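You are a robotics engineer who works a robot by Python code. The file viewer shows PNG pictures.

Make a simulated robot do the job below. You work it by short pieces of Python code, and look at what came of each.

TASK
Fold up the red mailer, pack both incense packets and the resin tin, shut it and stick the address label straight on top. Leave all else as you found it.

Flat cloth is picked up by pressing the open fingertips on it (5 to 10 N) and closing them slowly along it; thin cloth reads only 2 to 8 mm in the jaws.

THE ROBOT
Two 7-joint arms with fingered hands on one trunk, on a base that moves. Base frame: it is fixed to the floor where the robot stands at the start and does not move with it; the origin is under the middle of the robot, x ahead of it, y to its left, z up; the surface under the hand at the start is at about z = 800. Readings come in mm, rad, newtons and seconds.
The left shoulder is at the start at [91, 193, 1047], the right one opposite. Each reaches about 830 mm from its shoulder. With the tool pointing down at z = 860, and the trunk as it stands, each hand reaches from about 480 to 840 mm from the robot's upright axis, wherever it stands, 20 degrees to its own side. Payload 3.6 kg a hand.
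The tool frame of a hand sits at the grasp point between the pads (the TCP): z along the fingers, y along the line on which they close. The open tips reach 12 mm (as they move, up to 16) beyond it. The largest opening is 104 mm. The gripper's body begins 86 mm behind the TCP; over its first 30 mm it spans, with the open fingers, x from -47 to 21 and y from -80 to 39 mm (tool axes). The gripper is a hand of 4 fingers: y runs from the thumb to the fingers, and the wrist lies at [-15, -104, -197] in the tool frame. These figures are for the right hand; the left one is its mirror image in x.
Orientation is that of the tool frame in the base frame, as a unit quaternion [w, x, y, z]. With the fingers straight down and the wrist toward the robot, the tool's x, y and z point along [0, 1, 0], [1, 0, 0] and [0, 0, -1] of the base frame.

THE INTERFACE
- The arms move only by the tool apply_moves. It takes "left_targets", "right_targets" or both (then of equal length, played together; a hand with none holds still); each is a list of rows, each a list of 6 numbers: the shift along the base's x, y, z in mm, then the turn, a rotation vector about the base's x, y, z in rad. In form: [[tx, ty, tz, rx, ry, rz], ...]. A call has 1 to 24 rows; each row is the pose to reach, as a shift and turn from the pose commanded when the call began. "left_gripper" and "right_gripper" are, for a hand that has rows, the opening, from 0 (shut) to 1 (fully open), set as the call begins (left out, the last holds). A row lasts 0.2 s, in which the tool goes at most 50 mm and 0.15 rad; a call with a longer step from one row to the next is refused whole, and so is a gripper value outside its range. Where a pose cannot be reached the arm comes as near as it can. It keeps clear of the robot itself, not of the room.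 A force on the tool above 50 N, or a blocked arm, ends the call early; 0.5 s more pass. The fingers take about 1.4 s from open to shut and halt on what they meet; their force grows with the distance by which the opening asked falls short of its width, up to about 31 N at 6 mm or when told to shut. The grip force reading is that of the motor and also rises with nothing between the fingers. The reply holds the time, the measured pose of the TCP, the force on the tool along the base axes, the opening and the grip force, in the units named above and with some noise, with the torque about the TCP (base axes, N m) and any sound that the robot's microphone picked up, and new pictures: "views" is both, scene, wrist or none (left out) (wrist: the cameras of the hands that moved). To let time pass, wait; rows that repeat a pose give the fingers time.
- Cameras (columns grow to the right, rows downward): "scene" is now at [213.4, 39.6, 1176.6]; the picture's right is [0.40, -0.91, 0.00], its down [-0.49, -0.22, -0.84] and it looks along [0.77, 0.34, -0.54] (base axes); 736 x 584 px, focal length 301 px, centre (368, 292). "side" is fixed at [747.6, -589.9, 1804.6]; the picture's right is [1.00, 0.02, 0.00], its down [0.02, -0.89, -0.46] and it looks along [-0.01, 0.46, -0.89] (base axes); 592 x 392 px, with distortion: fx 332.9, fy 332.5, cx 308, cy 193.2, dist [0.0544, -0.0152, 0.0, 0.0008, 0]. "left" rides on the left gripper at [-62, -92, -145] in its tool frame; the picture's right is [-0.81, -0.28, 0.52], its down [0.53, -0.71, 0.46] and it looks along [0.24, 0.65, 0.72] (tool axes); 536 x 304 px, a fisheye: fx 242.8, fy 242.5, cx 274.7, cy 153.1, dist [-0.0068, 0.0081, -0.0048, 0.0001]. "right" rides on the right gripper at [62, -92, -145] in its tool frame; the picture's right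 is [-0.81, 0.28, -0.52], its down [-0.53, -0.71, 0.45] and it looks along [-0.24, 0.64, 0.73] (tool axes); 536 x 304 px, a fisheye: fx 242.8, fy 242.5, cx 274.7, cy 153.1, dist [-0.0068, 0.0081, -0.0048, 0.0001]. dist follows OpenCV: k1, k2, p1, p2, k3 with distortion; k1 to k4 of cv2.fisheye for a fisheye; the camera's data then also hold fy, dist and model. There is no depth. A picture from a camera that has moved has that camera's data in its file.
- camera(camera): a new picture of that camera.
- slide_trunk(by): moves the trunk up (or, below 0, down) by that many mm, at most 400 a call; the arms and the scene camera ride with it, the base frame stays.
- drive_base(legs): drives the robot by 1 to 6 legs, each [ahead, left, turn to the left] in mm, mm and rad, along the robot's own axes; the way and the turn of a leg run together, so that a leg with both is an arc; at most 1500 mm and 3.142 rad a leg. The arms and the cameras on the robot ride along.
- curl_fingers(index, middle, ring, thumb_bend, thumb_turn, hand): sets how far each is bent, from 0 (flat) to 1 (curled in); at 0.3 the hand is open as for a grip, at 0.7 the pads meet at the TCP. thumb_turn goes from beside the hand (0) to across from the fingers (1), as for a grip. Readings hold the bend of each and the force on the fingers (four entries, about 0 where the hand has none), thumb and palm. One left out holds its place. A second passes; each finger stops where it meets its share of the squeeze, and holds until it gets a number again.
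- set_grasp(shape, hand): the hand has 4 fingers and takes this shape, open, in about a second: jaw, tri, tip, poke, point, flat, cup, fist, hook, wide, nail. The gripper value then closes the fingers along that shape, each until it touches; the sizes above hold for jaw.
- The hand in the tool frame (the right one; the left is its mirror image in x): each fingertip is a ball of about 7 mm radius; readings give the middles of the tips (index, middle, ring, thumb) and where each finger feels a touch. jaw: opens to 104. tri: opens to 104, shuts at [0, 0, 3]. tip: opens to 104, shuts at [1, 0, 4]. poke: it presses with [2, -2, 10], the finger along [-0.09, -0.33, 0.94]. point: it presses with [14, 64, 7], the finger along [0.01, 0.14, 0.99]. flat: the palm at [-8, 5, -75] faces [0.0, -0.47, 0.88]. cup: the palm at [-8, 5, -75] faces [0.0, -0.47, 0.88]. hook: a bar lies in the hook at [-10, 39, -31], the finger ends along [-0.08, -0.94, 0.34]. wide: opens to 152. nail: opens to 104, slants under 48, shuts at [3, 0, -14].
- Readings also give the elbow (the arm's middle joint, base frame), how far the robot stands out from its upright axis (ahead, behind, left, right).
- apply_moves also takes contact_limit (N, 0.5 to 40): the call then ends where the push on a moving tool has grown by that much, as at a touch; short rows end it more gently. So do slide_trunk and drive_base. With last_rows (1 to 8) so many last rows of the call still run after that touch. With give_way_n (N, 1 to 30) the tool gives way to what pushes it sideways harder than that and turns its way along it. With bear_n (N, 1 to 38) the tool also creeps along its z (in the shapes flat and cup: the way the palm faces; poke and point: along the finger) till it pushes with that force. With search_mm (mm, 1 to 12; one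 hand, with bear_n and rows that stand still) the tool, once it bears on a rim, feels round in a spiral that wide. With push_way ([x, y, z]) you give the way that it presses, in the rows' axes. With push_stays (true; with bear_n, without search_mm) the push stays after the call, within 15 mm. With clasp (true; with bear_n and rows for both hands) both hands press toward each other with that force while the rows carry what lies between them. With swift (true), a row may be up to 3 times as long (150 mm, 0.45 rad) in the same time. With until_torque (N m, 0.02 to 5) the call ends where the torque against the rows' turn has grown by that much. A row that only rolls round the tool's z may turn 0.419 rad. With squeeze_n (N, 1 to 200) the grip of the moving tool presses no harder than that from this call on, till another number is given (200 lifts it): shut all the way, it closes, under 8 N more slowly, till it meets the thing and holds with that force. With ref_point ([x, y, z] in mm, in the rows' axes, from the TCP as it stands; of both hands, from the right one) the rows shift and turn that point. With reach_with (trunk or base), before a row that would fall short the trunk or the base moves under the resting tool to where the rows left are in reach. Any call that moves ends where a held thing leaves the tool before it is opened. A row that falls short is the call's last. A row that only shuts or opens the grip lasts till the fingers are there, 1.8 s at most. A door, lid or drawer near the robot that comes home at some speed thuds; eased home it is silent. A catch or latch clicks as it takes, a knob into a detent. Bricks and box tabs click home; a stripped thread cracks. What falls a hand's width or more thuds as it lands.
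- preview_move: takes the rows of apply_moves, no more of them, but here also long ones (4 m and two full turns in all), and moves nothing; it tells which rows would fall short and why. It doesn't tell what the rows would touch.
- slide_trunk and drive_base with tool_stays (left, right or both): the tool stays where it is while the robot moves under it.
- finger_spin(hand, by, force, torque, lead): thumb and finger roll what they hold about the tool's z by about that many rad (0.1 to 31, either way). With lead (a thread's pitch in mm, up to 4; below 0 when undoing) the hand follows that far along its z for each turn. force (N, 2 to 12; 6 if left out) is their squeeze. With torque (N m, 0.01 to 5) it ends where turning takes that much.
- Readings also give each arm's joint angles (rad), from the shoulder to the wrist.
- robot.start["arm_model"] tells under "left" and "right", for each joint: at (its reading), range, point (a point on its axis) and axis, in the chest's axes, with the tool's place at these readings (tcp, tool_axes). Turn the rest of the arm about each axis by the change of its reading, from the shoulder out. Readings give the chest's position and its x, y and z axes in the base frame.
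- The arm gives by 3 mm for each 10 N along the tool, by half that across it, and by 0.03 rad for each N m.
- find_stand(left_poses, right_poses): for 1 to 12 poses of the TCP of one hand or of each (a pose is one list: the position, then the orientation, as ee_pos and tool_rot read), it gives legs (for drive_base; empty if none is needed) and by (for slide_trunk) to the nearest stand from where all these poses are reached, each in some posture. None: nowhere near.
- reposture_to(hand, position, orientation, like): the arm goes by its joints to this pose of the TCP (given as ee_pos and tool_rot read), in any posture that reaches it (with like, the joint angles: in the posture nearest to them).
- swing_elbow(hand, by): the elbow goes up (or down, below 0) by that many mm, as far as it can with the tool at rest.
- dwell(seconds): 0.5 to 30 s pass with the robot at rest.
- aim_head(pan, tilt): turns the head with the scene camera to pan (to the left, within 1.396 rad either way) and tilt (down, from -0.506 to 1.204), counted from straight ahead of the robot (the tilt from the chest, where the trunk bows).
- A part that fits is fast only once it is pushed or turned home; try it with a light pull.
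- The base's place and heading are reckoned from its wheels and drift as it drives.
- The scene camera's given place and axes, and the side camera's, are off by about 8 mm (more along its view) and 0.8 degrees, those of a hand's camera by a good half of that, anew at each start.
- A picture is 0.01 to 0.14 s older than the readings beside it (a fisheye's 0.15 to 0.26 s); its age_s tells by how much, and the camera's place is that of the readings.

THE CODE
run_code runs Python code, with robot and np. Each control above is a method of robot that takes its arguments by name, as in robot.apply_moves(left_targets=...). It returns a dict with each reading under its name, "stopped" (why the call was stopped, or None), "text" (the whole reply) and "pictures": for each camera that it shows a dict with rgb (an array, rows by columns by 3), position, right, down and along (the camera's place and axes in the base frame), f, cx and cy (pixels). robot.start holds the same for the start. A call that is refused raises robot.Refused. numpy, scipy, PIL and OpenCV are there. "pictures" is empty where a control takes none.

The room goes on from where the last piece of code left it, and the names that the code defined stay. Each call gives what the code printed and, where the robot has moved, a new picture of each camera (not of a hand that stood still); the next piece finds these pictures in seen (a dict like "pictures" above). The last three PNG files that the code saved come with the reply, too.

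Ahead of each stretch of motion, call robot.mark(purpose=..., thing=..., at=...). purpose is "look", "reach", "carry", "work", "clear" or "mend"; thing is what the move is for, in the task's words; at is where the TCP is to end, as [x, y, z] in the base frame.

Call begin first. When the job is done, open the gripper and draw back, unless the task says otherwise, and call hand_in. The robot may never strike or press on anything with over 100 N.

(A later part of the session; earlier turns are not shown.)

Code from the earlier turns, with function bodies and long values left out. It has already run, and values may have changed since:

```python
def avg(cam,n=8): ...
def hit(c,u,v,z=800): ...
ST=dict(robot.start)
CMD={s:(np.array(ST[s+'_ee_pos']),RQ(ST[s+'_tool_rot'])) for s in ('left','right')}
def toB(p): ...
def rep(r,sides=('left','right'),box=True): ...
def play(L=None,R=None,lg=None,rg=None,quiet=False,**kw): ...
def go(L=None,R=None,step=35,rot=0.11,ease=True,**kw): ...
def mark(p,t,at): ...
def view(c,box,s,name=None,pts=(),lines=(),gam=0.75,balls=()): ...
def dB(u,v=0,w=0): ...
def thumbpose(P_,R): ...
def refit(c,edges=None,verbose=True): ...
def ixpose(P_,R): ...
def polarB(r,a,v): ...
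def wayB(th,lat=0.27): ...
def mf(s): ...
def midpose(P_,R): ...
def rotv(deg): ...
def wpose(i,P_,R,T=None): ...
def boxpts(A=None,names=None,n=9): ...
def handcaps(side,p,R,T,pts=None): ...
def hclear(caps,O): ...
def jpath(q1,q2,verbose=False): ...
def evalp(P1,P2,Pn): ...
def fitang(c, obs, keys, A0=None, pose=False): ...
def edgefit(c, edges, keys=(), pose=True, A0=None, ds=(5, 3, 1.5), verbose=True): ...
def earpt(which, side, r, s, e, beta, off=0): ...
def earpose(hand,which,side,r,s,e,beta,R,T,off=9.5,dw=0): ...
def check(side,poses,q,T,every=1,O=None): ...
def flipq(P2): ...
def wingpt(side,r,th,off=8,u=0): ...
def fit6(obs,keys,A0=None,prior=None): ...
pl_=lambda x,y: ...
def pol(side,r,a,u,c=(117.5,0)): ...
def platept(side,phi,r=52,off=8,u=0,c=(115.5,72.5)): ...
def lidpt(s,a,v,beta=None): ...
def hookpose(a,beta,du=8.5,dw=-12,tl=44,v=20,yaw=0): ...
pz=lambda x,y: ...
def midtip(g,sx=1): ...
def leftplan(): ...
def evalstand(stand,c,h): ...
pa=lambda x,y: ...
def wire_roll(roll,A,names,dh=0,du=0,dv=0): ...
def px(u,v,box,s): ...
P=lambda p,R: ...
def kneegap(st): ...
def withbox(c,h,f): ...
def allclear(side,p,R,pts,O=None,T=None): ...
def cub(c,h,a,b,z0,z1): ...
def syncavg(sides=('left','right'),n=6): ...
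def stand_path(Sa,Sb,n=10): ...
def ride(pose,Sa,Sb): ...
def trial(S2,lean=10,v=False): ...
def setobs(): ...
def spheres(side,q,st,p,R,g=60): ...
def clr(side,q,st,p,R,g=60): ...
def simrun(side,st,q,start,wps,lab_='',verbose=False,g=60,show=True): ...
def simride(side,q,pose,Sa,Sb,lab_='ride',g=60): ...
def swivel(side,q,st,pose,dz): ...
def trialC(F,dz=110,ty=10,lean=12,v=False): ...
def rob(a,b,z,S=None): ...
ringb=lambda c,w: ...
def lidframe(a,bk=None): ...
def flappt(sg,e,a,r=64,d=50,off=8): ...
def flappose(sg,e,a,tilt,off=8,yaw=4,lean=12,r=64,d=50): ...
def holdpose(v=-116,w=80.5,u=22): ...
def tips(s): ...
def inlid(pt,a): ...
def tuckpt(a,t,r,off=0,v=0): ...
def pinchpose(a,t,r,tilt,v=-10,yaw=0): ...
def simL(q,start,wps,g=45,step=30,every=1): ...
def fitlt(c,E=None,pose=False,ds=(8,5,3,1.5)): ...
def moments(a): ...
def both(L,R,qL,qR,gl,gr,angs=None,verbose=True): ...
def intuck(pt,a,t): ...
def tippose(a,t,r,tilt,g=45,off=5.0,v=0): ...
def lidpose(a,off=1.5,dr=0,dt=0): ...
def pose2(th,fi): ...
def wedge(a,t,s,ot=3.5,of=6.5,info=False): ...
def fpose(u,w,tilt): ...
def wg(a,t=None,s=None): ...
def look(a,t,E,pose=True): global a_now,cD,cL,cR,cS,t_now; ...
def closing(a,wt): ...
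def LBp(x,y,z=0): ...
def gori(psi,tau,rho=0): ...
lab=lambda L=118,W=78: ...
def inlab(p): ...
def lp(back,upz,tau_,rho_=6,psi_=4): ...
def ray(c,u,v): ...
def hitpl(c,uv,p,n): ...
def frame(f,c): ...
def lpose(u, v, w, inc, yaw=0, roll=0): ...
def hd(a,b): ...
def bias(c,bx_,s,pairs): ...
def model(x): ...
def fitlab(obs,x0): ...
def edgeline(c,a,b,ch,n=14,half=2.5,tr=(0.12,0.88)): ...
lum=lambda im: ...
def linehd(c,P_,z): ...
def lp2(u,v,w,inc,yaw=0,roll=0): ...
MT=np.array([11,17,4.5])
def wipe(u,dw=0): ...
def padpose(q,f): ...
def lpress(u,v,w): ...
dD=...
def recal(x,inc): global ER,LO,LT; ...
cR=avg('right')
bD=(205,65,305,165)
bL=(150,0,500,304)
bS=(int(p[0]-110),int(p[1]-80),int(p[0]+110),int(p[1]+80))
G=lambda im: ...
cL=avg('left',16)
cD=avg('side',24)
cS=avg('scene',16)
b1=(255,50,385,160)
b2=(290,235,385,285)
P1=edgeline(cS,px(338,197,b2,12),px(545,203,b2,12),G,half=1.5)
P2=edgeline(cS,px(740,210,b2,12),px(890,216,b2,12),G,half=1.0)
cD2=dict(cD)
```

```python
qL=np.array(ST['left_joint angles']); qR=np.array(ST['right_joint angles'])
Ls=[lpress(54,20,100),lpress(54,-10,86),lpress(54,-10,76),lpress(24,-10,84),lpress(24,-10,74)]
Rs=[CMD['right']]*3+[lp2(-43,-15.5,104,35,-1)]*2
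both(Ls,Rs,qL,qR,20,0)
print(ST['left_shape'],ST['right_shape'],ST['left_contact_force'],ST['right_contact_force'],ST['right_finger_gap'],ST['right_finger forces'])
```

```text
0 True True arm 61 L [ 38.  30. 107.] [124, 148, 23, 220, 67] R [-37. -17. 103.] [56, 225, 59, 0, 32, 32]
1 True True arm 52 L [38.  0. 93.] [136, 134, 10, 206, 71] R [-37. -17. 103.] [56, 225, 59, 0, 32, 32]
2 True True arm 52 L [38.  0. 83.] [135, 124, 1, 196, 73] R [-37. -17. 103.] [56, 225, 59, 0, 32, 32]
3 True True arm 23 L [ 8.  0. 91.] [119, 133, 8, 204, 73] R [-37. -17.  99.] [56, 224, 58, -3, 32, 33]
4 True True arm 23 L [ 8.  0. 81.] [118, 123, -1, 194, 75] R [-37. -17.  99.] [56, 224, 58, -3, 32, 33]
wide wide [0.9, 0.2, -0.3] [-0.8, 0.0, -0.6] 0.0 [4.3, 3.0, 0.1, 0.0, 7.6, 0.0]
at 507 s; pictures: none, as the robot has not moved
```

```python
T=lpress(54,-11,78)
mark('reach','address label',T[0])
r=go(L=[lpress(52,25,102),lpress(54,-11,85)],step=28)
mark('work','address label',T[0])
r=play(L=[CMD['left']]*4,bear_n=10,push_way=[0,0,-1])
print([toB(t).round(1) for t in tips('left')]); rep(r,['right'])
cD=avg('side',4); cL=avg('left',4); cS=avg('scene',4)
view(cD,bD,9,'d.png'); view(cL,(100,0,536,304),2.5,'l.png'); view(cS,bS,5,'s.png')
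```

```text
>> left joints allow a turn about the tool's z of: [0.873, -2.967]
 left: t=507.9 p=[563.4 250.2 890.2] box=[37.9  2.  88.2] err=[-0.7  2.8 -3.7] 0.018 F=[-0.3, -0.4, -0.6] gap=19.6 g=0.0 ff=[0.0, 0.1, 0.1, 0.1, 0.0, 0.0]
     q=[2.196, 0.543, -1.422, 1.37, 1.71, -1.297, -0.354] elbow=[262.7, 410.5, 1060.4]
  >> left joints allow a turn about the tool's z of: [0.873, -2.967]
 left: t=509.2 p=[564.3 248.3 887.1] box=[38.2 -0.1 85.1] err=[0. 0. 0.] 0.000 F=[-0.1, -0.8, 9.1] gap=19.7 g=0.0 ff=[7.7, 1.8, 0.1, 0.0, 0.0, 0.0]
     q=[2.185, 0.546, -1.417, 1.375, 1.705, -1.285, -0.354] elbow=[263.6, 412.4, 1054.9]
     left_mean force [0.14, -0.94, 7.33]
     left_touch [[-5.0, 15.9, 11.2], [13.3, 13.6, 10.6], None, None]
[array([ 39.6, -15.5,  79.5]), array([55.3, -8.5, 79.3]), array([70.2, -3.6, 82.1]), array([29.6, 16.2, 84.9])]
  >> left joints allow a turn about the tool's z of: [0.873, -2.967]
 right: t=509.2 p=[497.6 212.5 902.3] box=[-35.9 -15.5 100.3] err=[ 0.9  1.7 -3.1] 0.004 F=[1.5, 0.8, -0.6] gap=0.0 g=8.2 ff=[4.2, 2.9, 0.1, 0.1, 7.4, 0.0]
     q=[1.431, 0.469, -1.457, 2.178, -0.89, -1.295, 1.602] elbow=[418.0, -209.1, 853.9]
     right_mean force [0.54, 0.37, -0.68]
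     right_touch [[6.6, -1.3, 3.3], [-10.0, -2.4, 3.9], None, [0.6, -2.5, 4.4]]
at 509 s; pictures: scene, left, side, d.png, l.png, s.png
```

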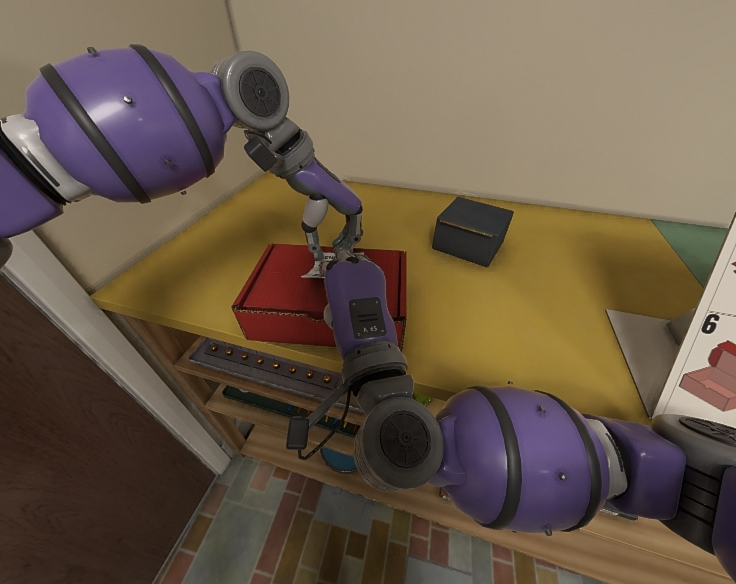

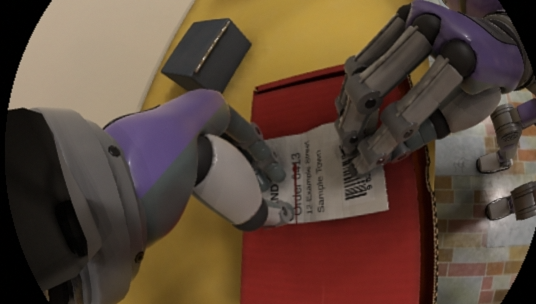

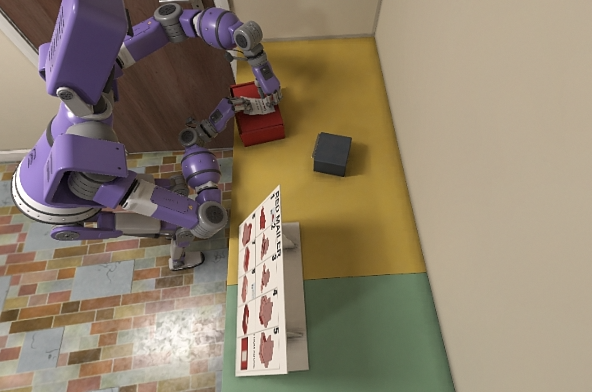

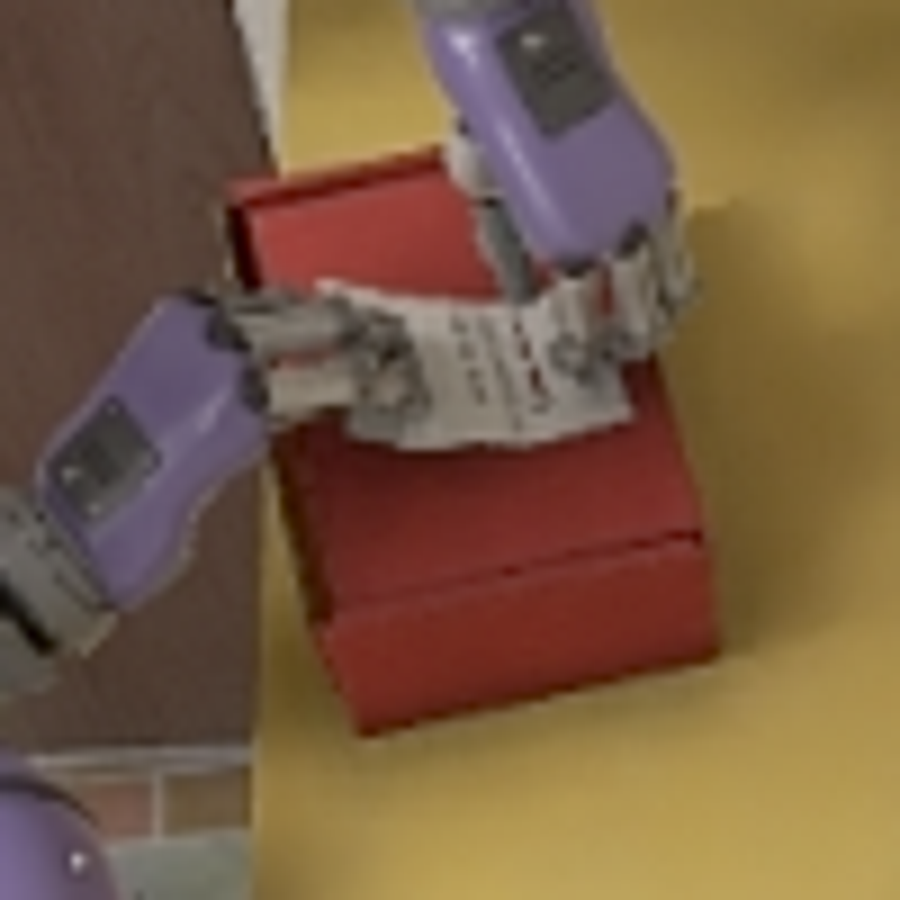

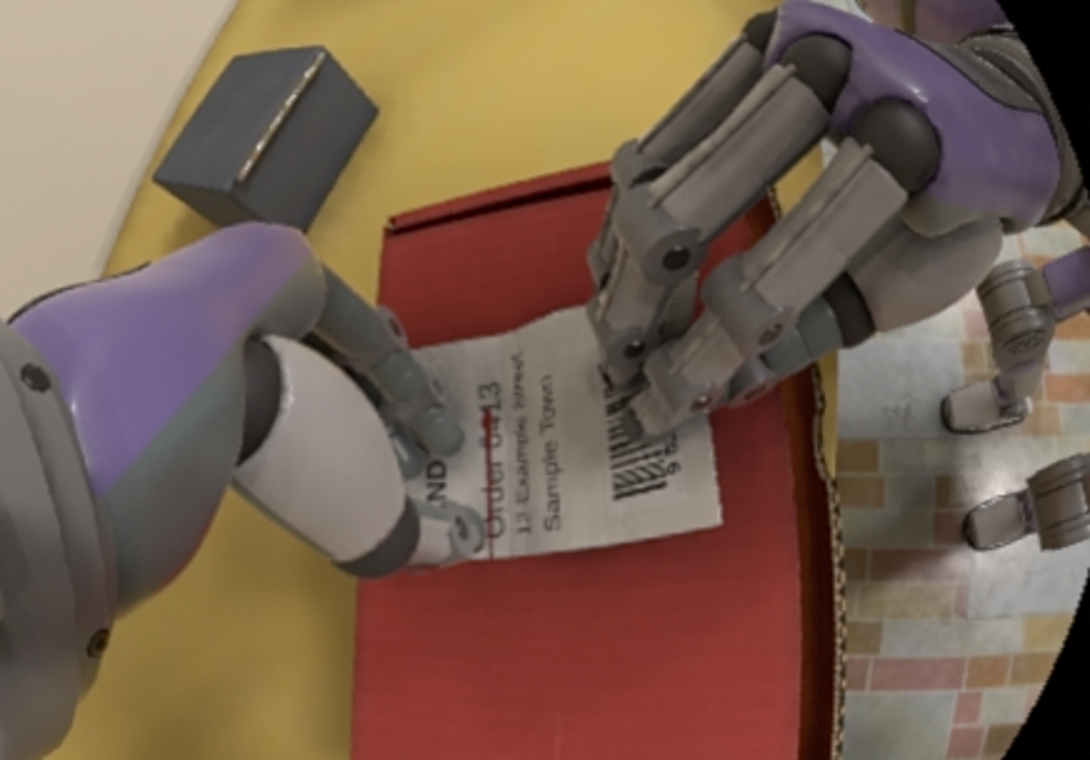

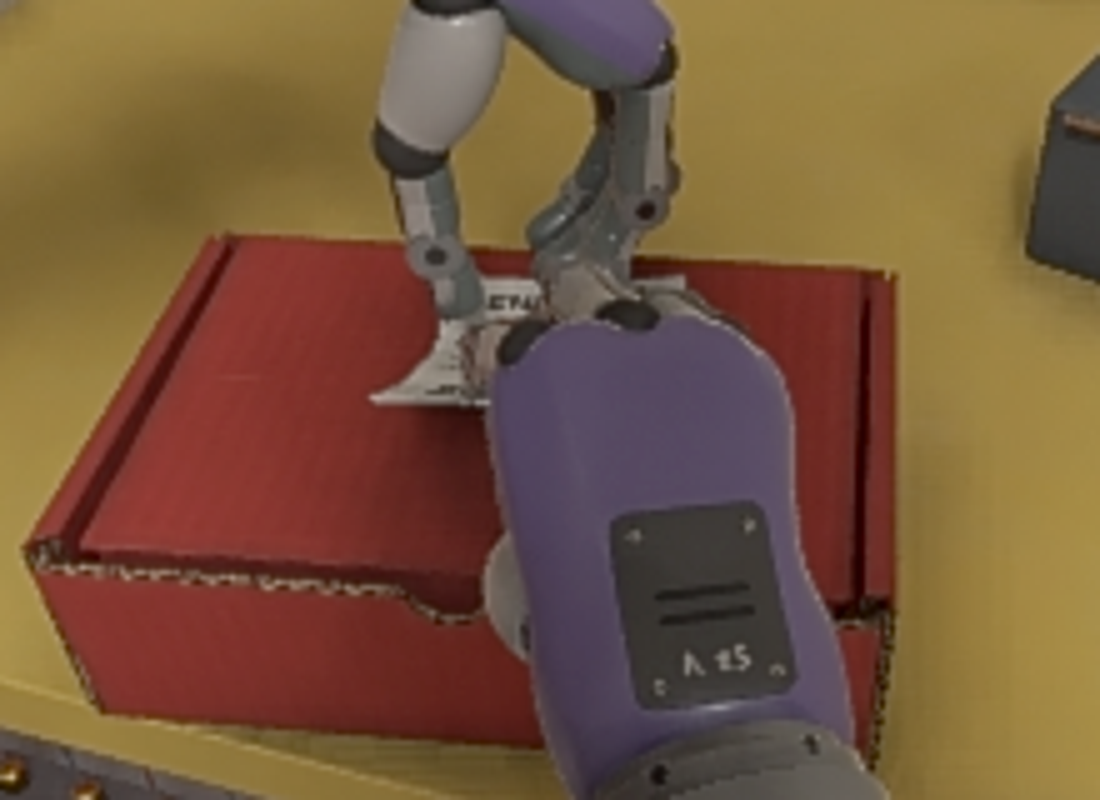

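```python
T=lpress(25,-12,78)
mark('work','address label',T[0])
r=go(L=[lpress(48,-11,90),lpress(32,-12,93),lpress(25,-12,88)],R=[lp2(-39.5,-15.5,107,35,-1)],step=14)
r=play(L=[CMD['left']]*4,bear_n=12,push_way=[0,0,-1],push_stays=True)
print([toB(t).round(1) for t in tips('left')]); rep(r,['right'])
cD=avg('side',4); cL=avg('left',4); cS=avg('scene',4); cR=avg('right',4)
view(cR,(150,100,400,280),4,'d.png'); view(cL,(100,0,536,304),2.5,'l.png'); view(cS,bS,5,'s.png')
```

```text
>> left joints allow a turn about the tool's z of: [1.222, -3.142]
  >> right joints allow a turn about the tool's z of: [2.094, -2.269]
 left: t=510.5 p=[535.7 239.9 893.6] box=[ 8.4 -0.  91.6] err=[-0.9  1.7 -3.3] 0.012 F=[0.3, 0.3, 2.2] gap=19.9 g=0.0 ff=[2.0, 0.0, 0.0, 0.1, 0.1, 0.1]
     q=[2.192, 0.614, -1.408, 1.538, 1.684, -1.293, -0.251] elbow=[247.9, 430.6, 1059.3]
     left_touch [[-10.3, 18.1, 12.0], None, None, None]
 right: t=510.5 p=[501.6 213.6 902.8] box=[-31.7 -15.5 100.8] err=[ 1.6  1.8 -1.6] 0.006 F=[-2.2, -0.4, -0.6] gap=0.0 g=8.1 ff=[4.3, 2.7, 0.0, 0.1, 7.9, 0.0]
     q=[1.433, 0.473, -1.452, 2.171, -0.885, -1.285, 1.609] elbow=[422.7, -211.6, 857.3]
     right_touch [[7.8, 0.8, 1.5], [-10.7, -1.7, 2.7], None, [-0.4, -2.1, 4.7]]
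  >> left joints allow a turn about the tool's z of: [1.222, -3.142]
 left: t=511.8 p=[537.  238.2 889.3] box=[ 9.2 -2.  87.3] err=[0. 0. 0.] 0.000 F=[1.8, -1.6, 9.0] gap=19.8 g=0.1 ff=[9.3, 0.0, 0.0, 0.0, 0.1, 0.0]
     q=[2.182, 0.614, -1.405, 1.539, 1.681, -1.281, -0.253] elbow=[245.7, 426.9, 1054.6]
     left_mean force [1.96, -0.81, 7.38]
     left_still pressing with 12
     left_touch [[-9.5, 16.3, 11.4], None, None, None]
[array([  9.9, -17.4,  81.2]), array([ 25.6, -11.3,  79.5]), array([41.2, -5.5, 84.2]), array([ 0.5, 14.3, 87.1])]
  >> left joints allow a turn about the tool's z of: [1.222, -3.142]
 right: t=511.8 p=[502.2 214.2 901.2] box=[-31.  -15.1  99.2] err=[ 2.2  2.4 -3.2] 0.008 F=[-0.4, 1.2, -3.9] gap=0.0 g=8.2 ff=[4.8, 1.9, 0.1, 0.0, 9.1, 0.0]
     q=[1.433, 0.471, -1.452, 2.168, -0.885, -1.285, 1.611] elbow=[418.9, -208.2, 856.3]
     right_mean force [-0.83, 0.46, -3.24]
     right_touch [[6.9, 1.7, -1.5], [-10.0, -3.0, 1.2], None, [0.3, -3.9, 4.4]]
at 512 s; pictures: scene, right, left, side, d.png, l.png, s.png
```

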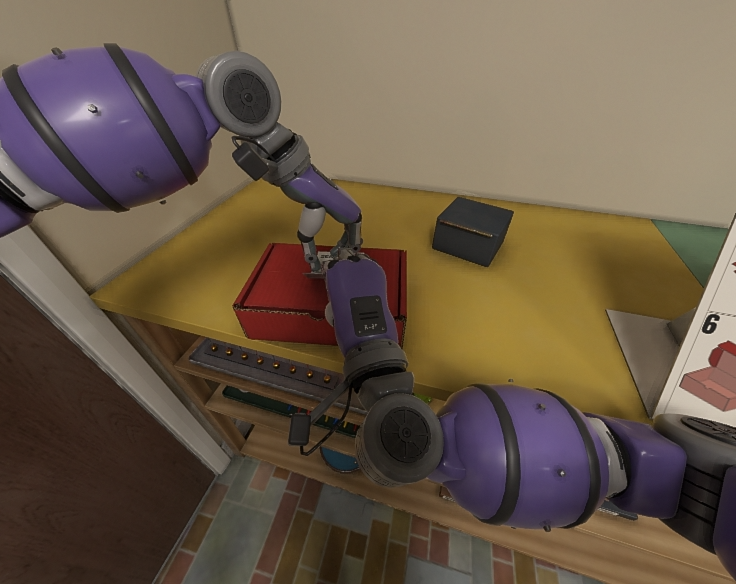

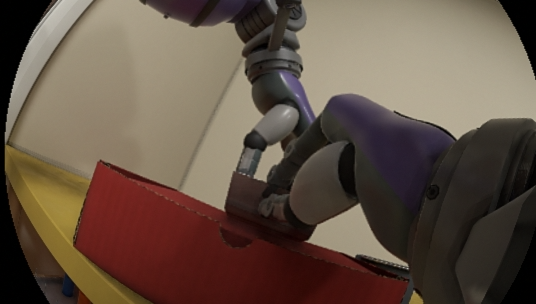

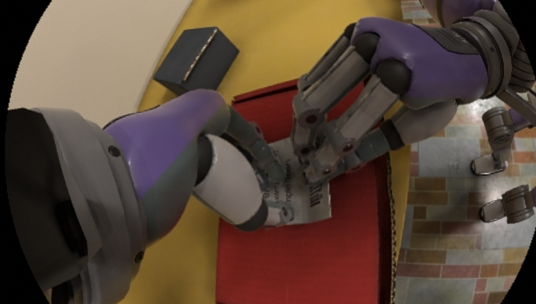

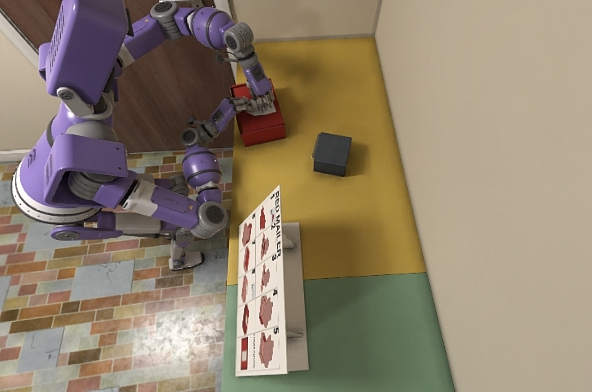

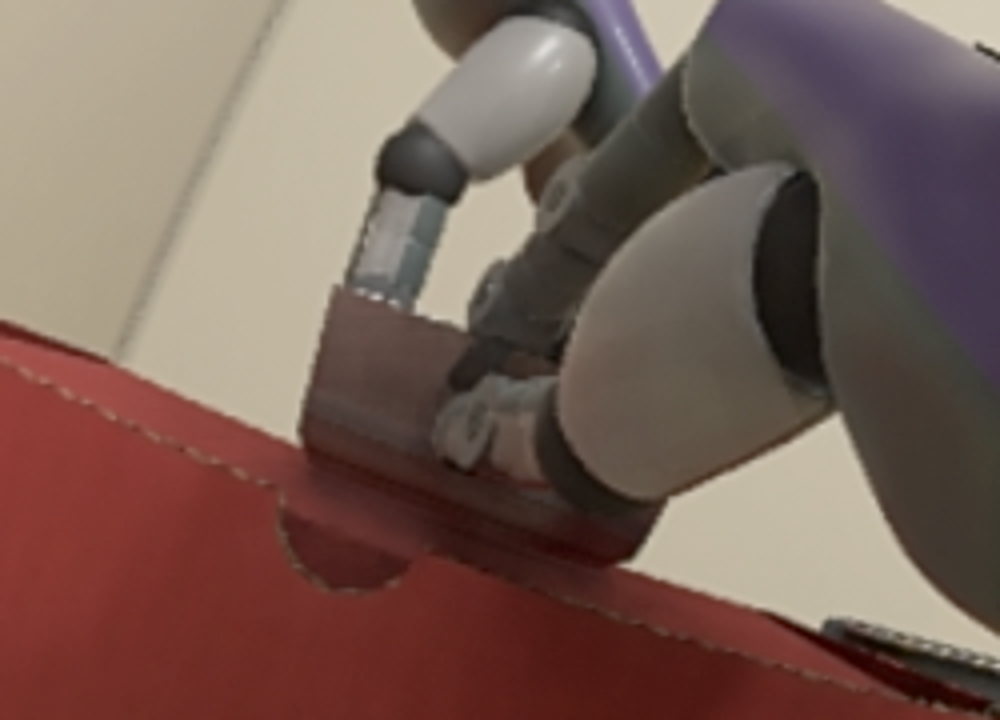

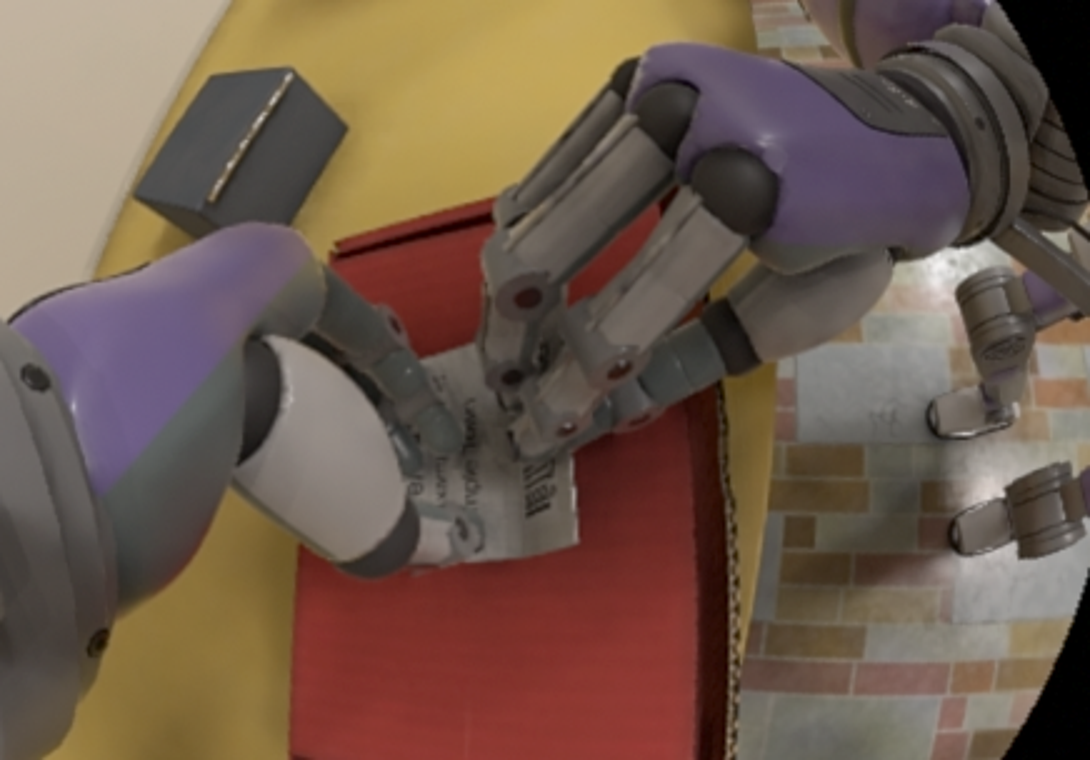

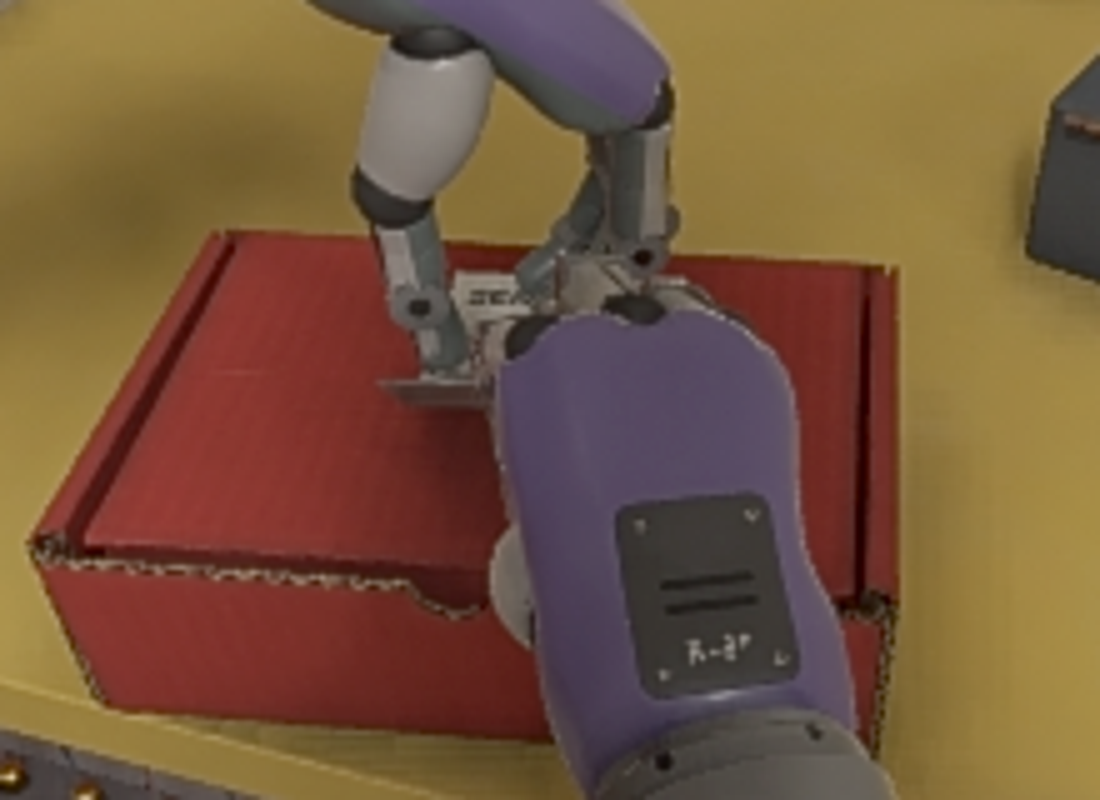

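```python
mark('clear','address label',CMD['right'][0])
r=play(R=[CMD['right']],rg=15/152)
rep(r,['left'])
print([toB(t).round(1) for t in tips('right')])
cL=avg('left',4); cS=avg('scene',4); cR=avg('right',4)
view(cR,(150,100,400,280),4,'d.png'); view(cL,(200,40,450,260),4,'l.png'); view(cS,bS,5,'s.png')
```

```text
>> right joints allow a turn about the tool's z of: [2.094, -2.443]
 right: t=513.7 p=[502.1 214.4 901.2] box=[-31.  -14.9  99.2] err=[ 2.1  2.6 -3.2] 0.004 F=[1.9, 0.3, -0.9] gap=18.2 g=0.0 ff=[0.0, 0.0, 0.0, 0.0, 0.4, 0.1]
     q=[1.431, 0.473, -1.452, 2.164, -0.89, -1.281, 1.614] elbow=[420.2, -209.5, 853.3]
     right_mean force [0.82, 0.85, -2.2]
     right_touch [None, None, None, [-1.4, -12.5, 4.8]]
  >> right joints allow a turn about the tool's z of: [2.094, -2.443]
 left: t=513.7 p=[535.5 238.6 886.5] box=[ 7.9 -1.2 84.5] err=[-1.5  0.4 -2.8] 0.003 F=[-1.2, -0.3, 12.1] gap=19.9 g=0.0 ff=[10.2, 1.1, 0.0, 0.1, 0.0, 0.0]
     q=[2.173, 0.618, -1.407, 1.545, 1.676, -1.276, -0.255] elbow=[246.9, 429.3, 1054.4]
     left_mean force [-0.52, -0.57, 9.22]
     left_still pressing with 12
     left_touch [[-6.1, 17.0, 12.1], [12.2, 15.6, 11.7], None, None]
[array([-23.7,  -7.3, 112.5]), array([-18. , -24. , 108.9]), array([-14.5, -39.9, 109.1]), array([-36.6, -14.5,  79.6])]
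at 514 s; pictures: scene, right, left, side, d.png, l.png, s.png
```

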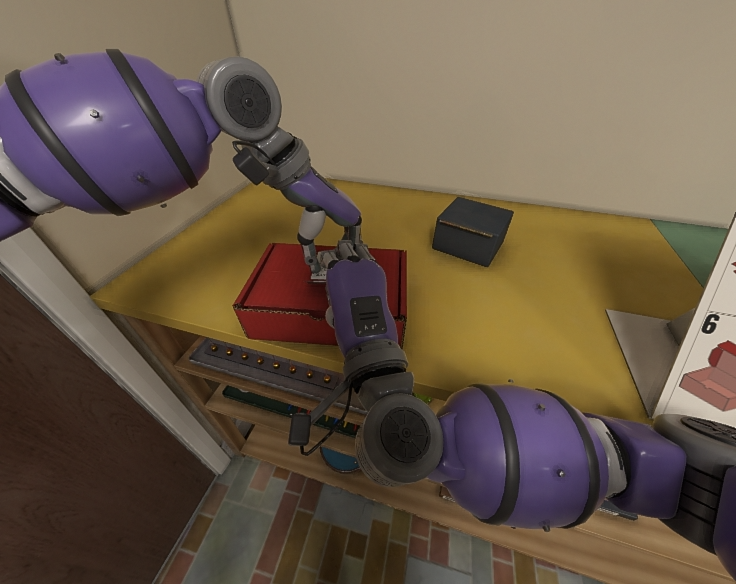

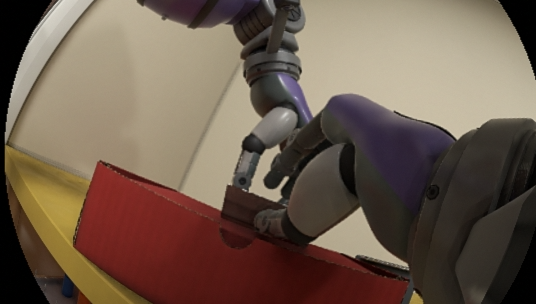

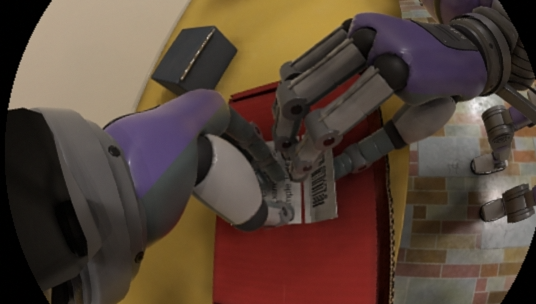

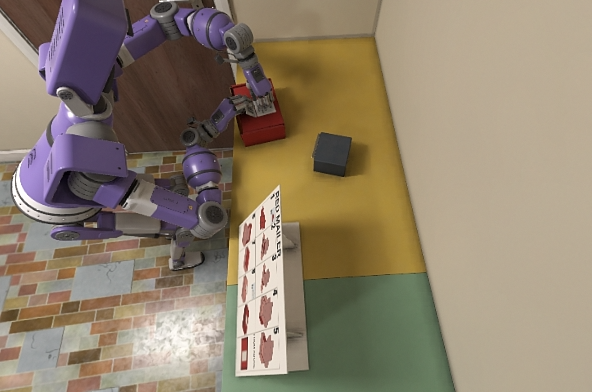

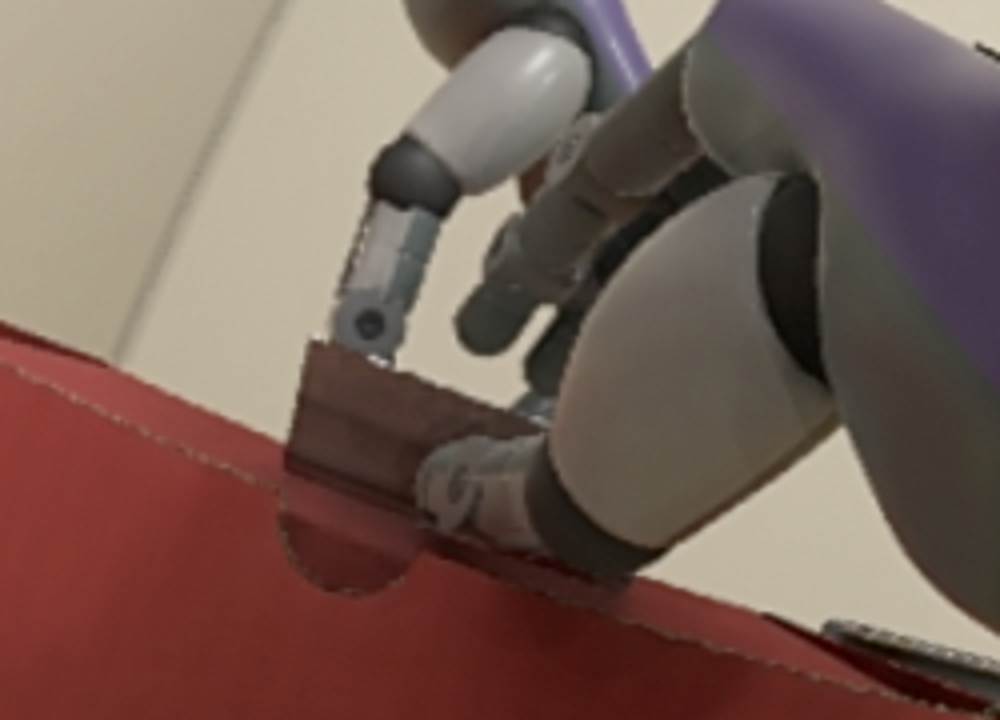

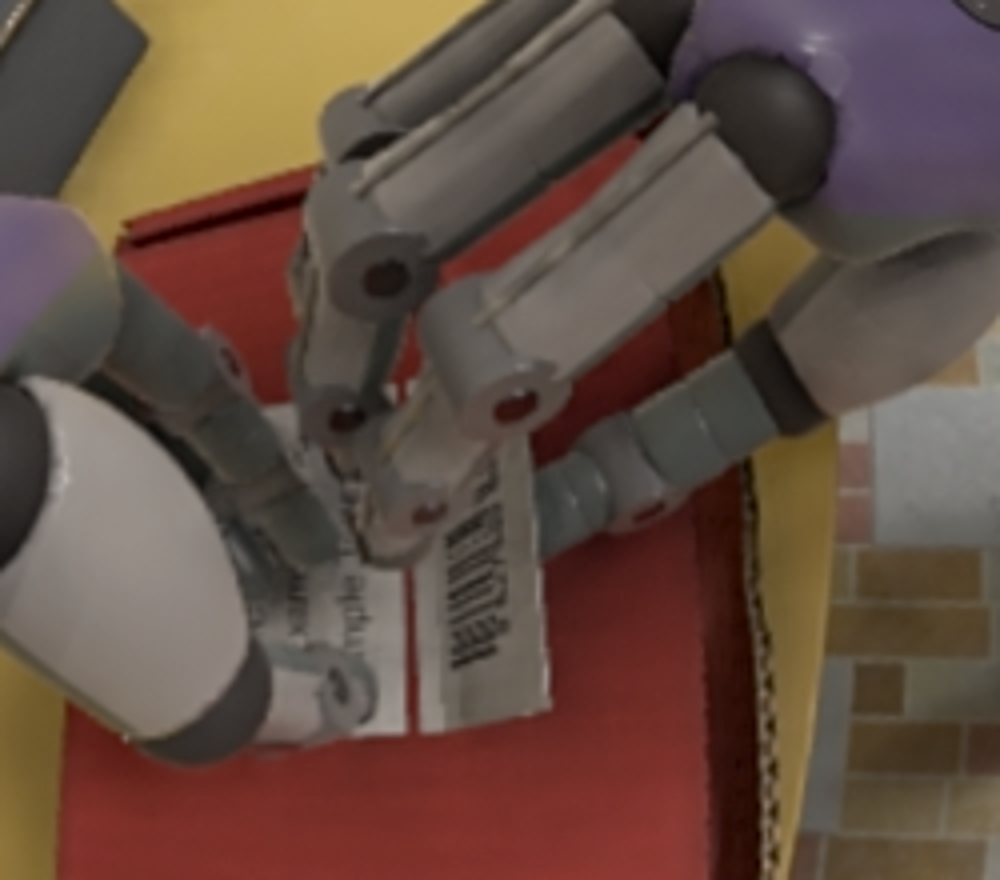

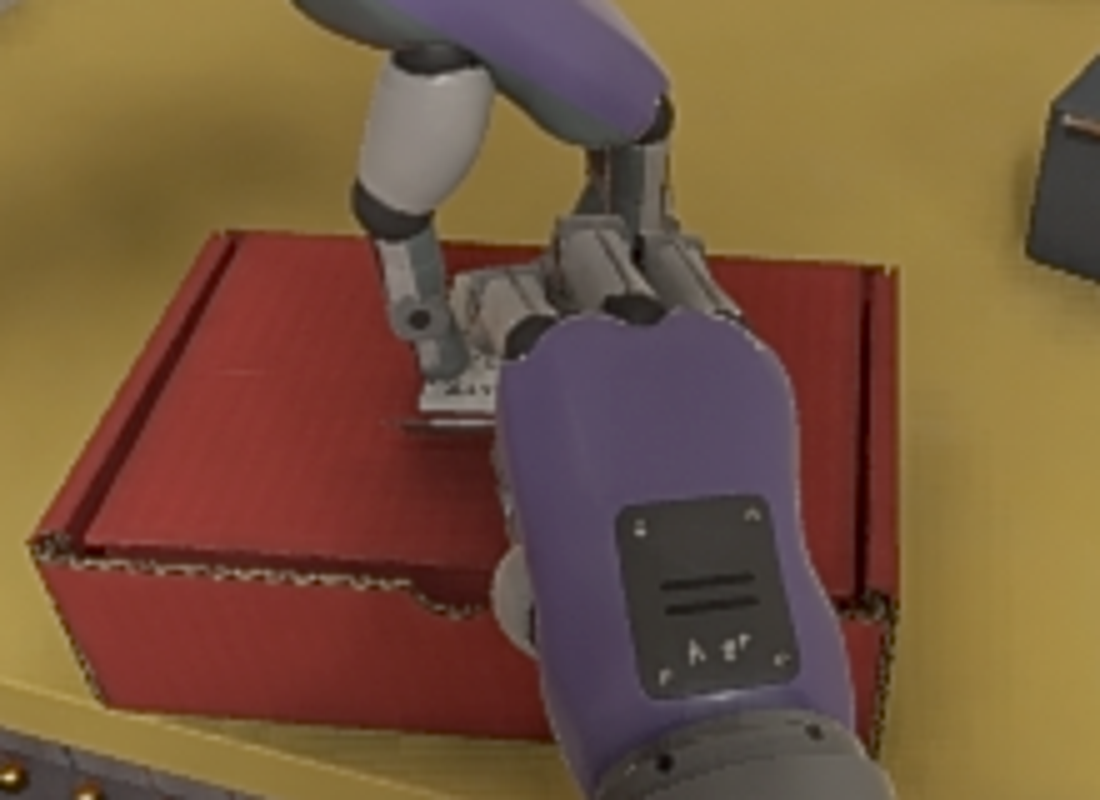

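```python
p0,R0=CMD['right']
mark('clear','address label',p0+dB(-28,0,4))
r=play(R=[(p0+dB(-5*k,0,0.75*k),R0) for k in range(1,7)],contact_limit=6)
rep(r,['left'])
print([toB(t).round(1) for t in tips('right')])
cL=avg('left',4); cS=avg('scene',4); cR=avg('right',4)
view(cR,(150,100,400,280),4,'d.png'); view(cL,(200,40,450,260),4,'l.png'); view(cS,bS,5,'s.png')
```

```text
>> right joints allow a turn about the tool's z of: [1.92, -2.269]
 right: t=516.0 p=[473.7 204.5 907.7] box=[-61.1 -16.3 105.7] err=[ 2.5  1.3 -1.2] 0.005 F=[-0.4, -0.5, 0.1] gap=14.2 g=0.0 ff=[0.0, 0.1, 0.0, 0.0, 0.0, 0.1]
     q=[1.389, 0.461, -1.466, 2.253, -0.92, -1.342, 1.538] elbow=[408.8, -213.3, 847.4]
  >> right joints allow a turn about the tool's z of: [1.92, -2.269]
 left: t=516.0 p=[535.  238.6 886.9] box=[ 7.4 -1.1 84.9] err=[-2.   0.4 -2.4] 0.004 F=[-2.9, 0.1, 13.1] gap=18.9 g=0.1 ff=[10.8, 2.3, 0.0, 0.0, 0.0, 0.0]
     q=[2.173, 0.618, -1.407, 1.545, 1.676, -1.276, -0.255] elbow=[246.9, 429.3, 1054.4]
     left_still pressing with 12
     left_touch [[-4.5, 17.5, 11.6], [9.8, 13.7, 12.5], None, None]
[array([-53.8,  -8.7, 119. ]), array([-48. , -25.5, 115.3]), array([-44.5, -41.3, 115.5]), array([-64.6, -16. ,  90.8])]
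at 516 s; pictures: scene, right, side, d.png, l.png, s.png
```

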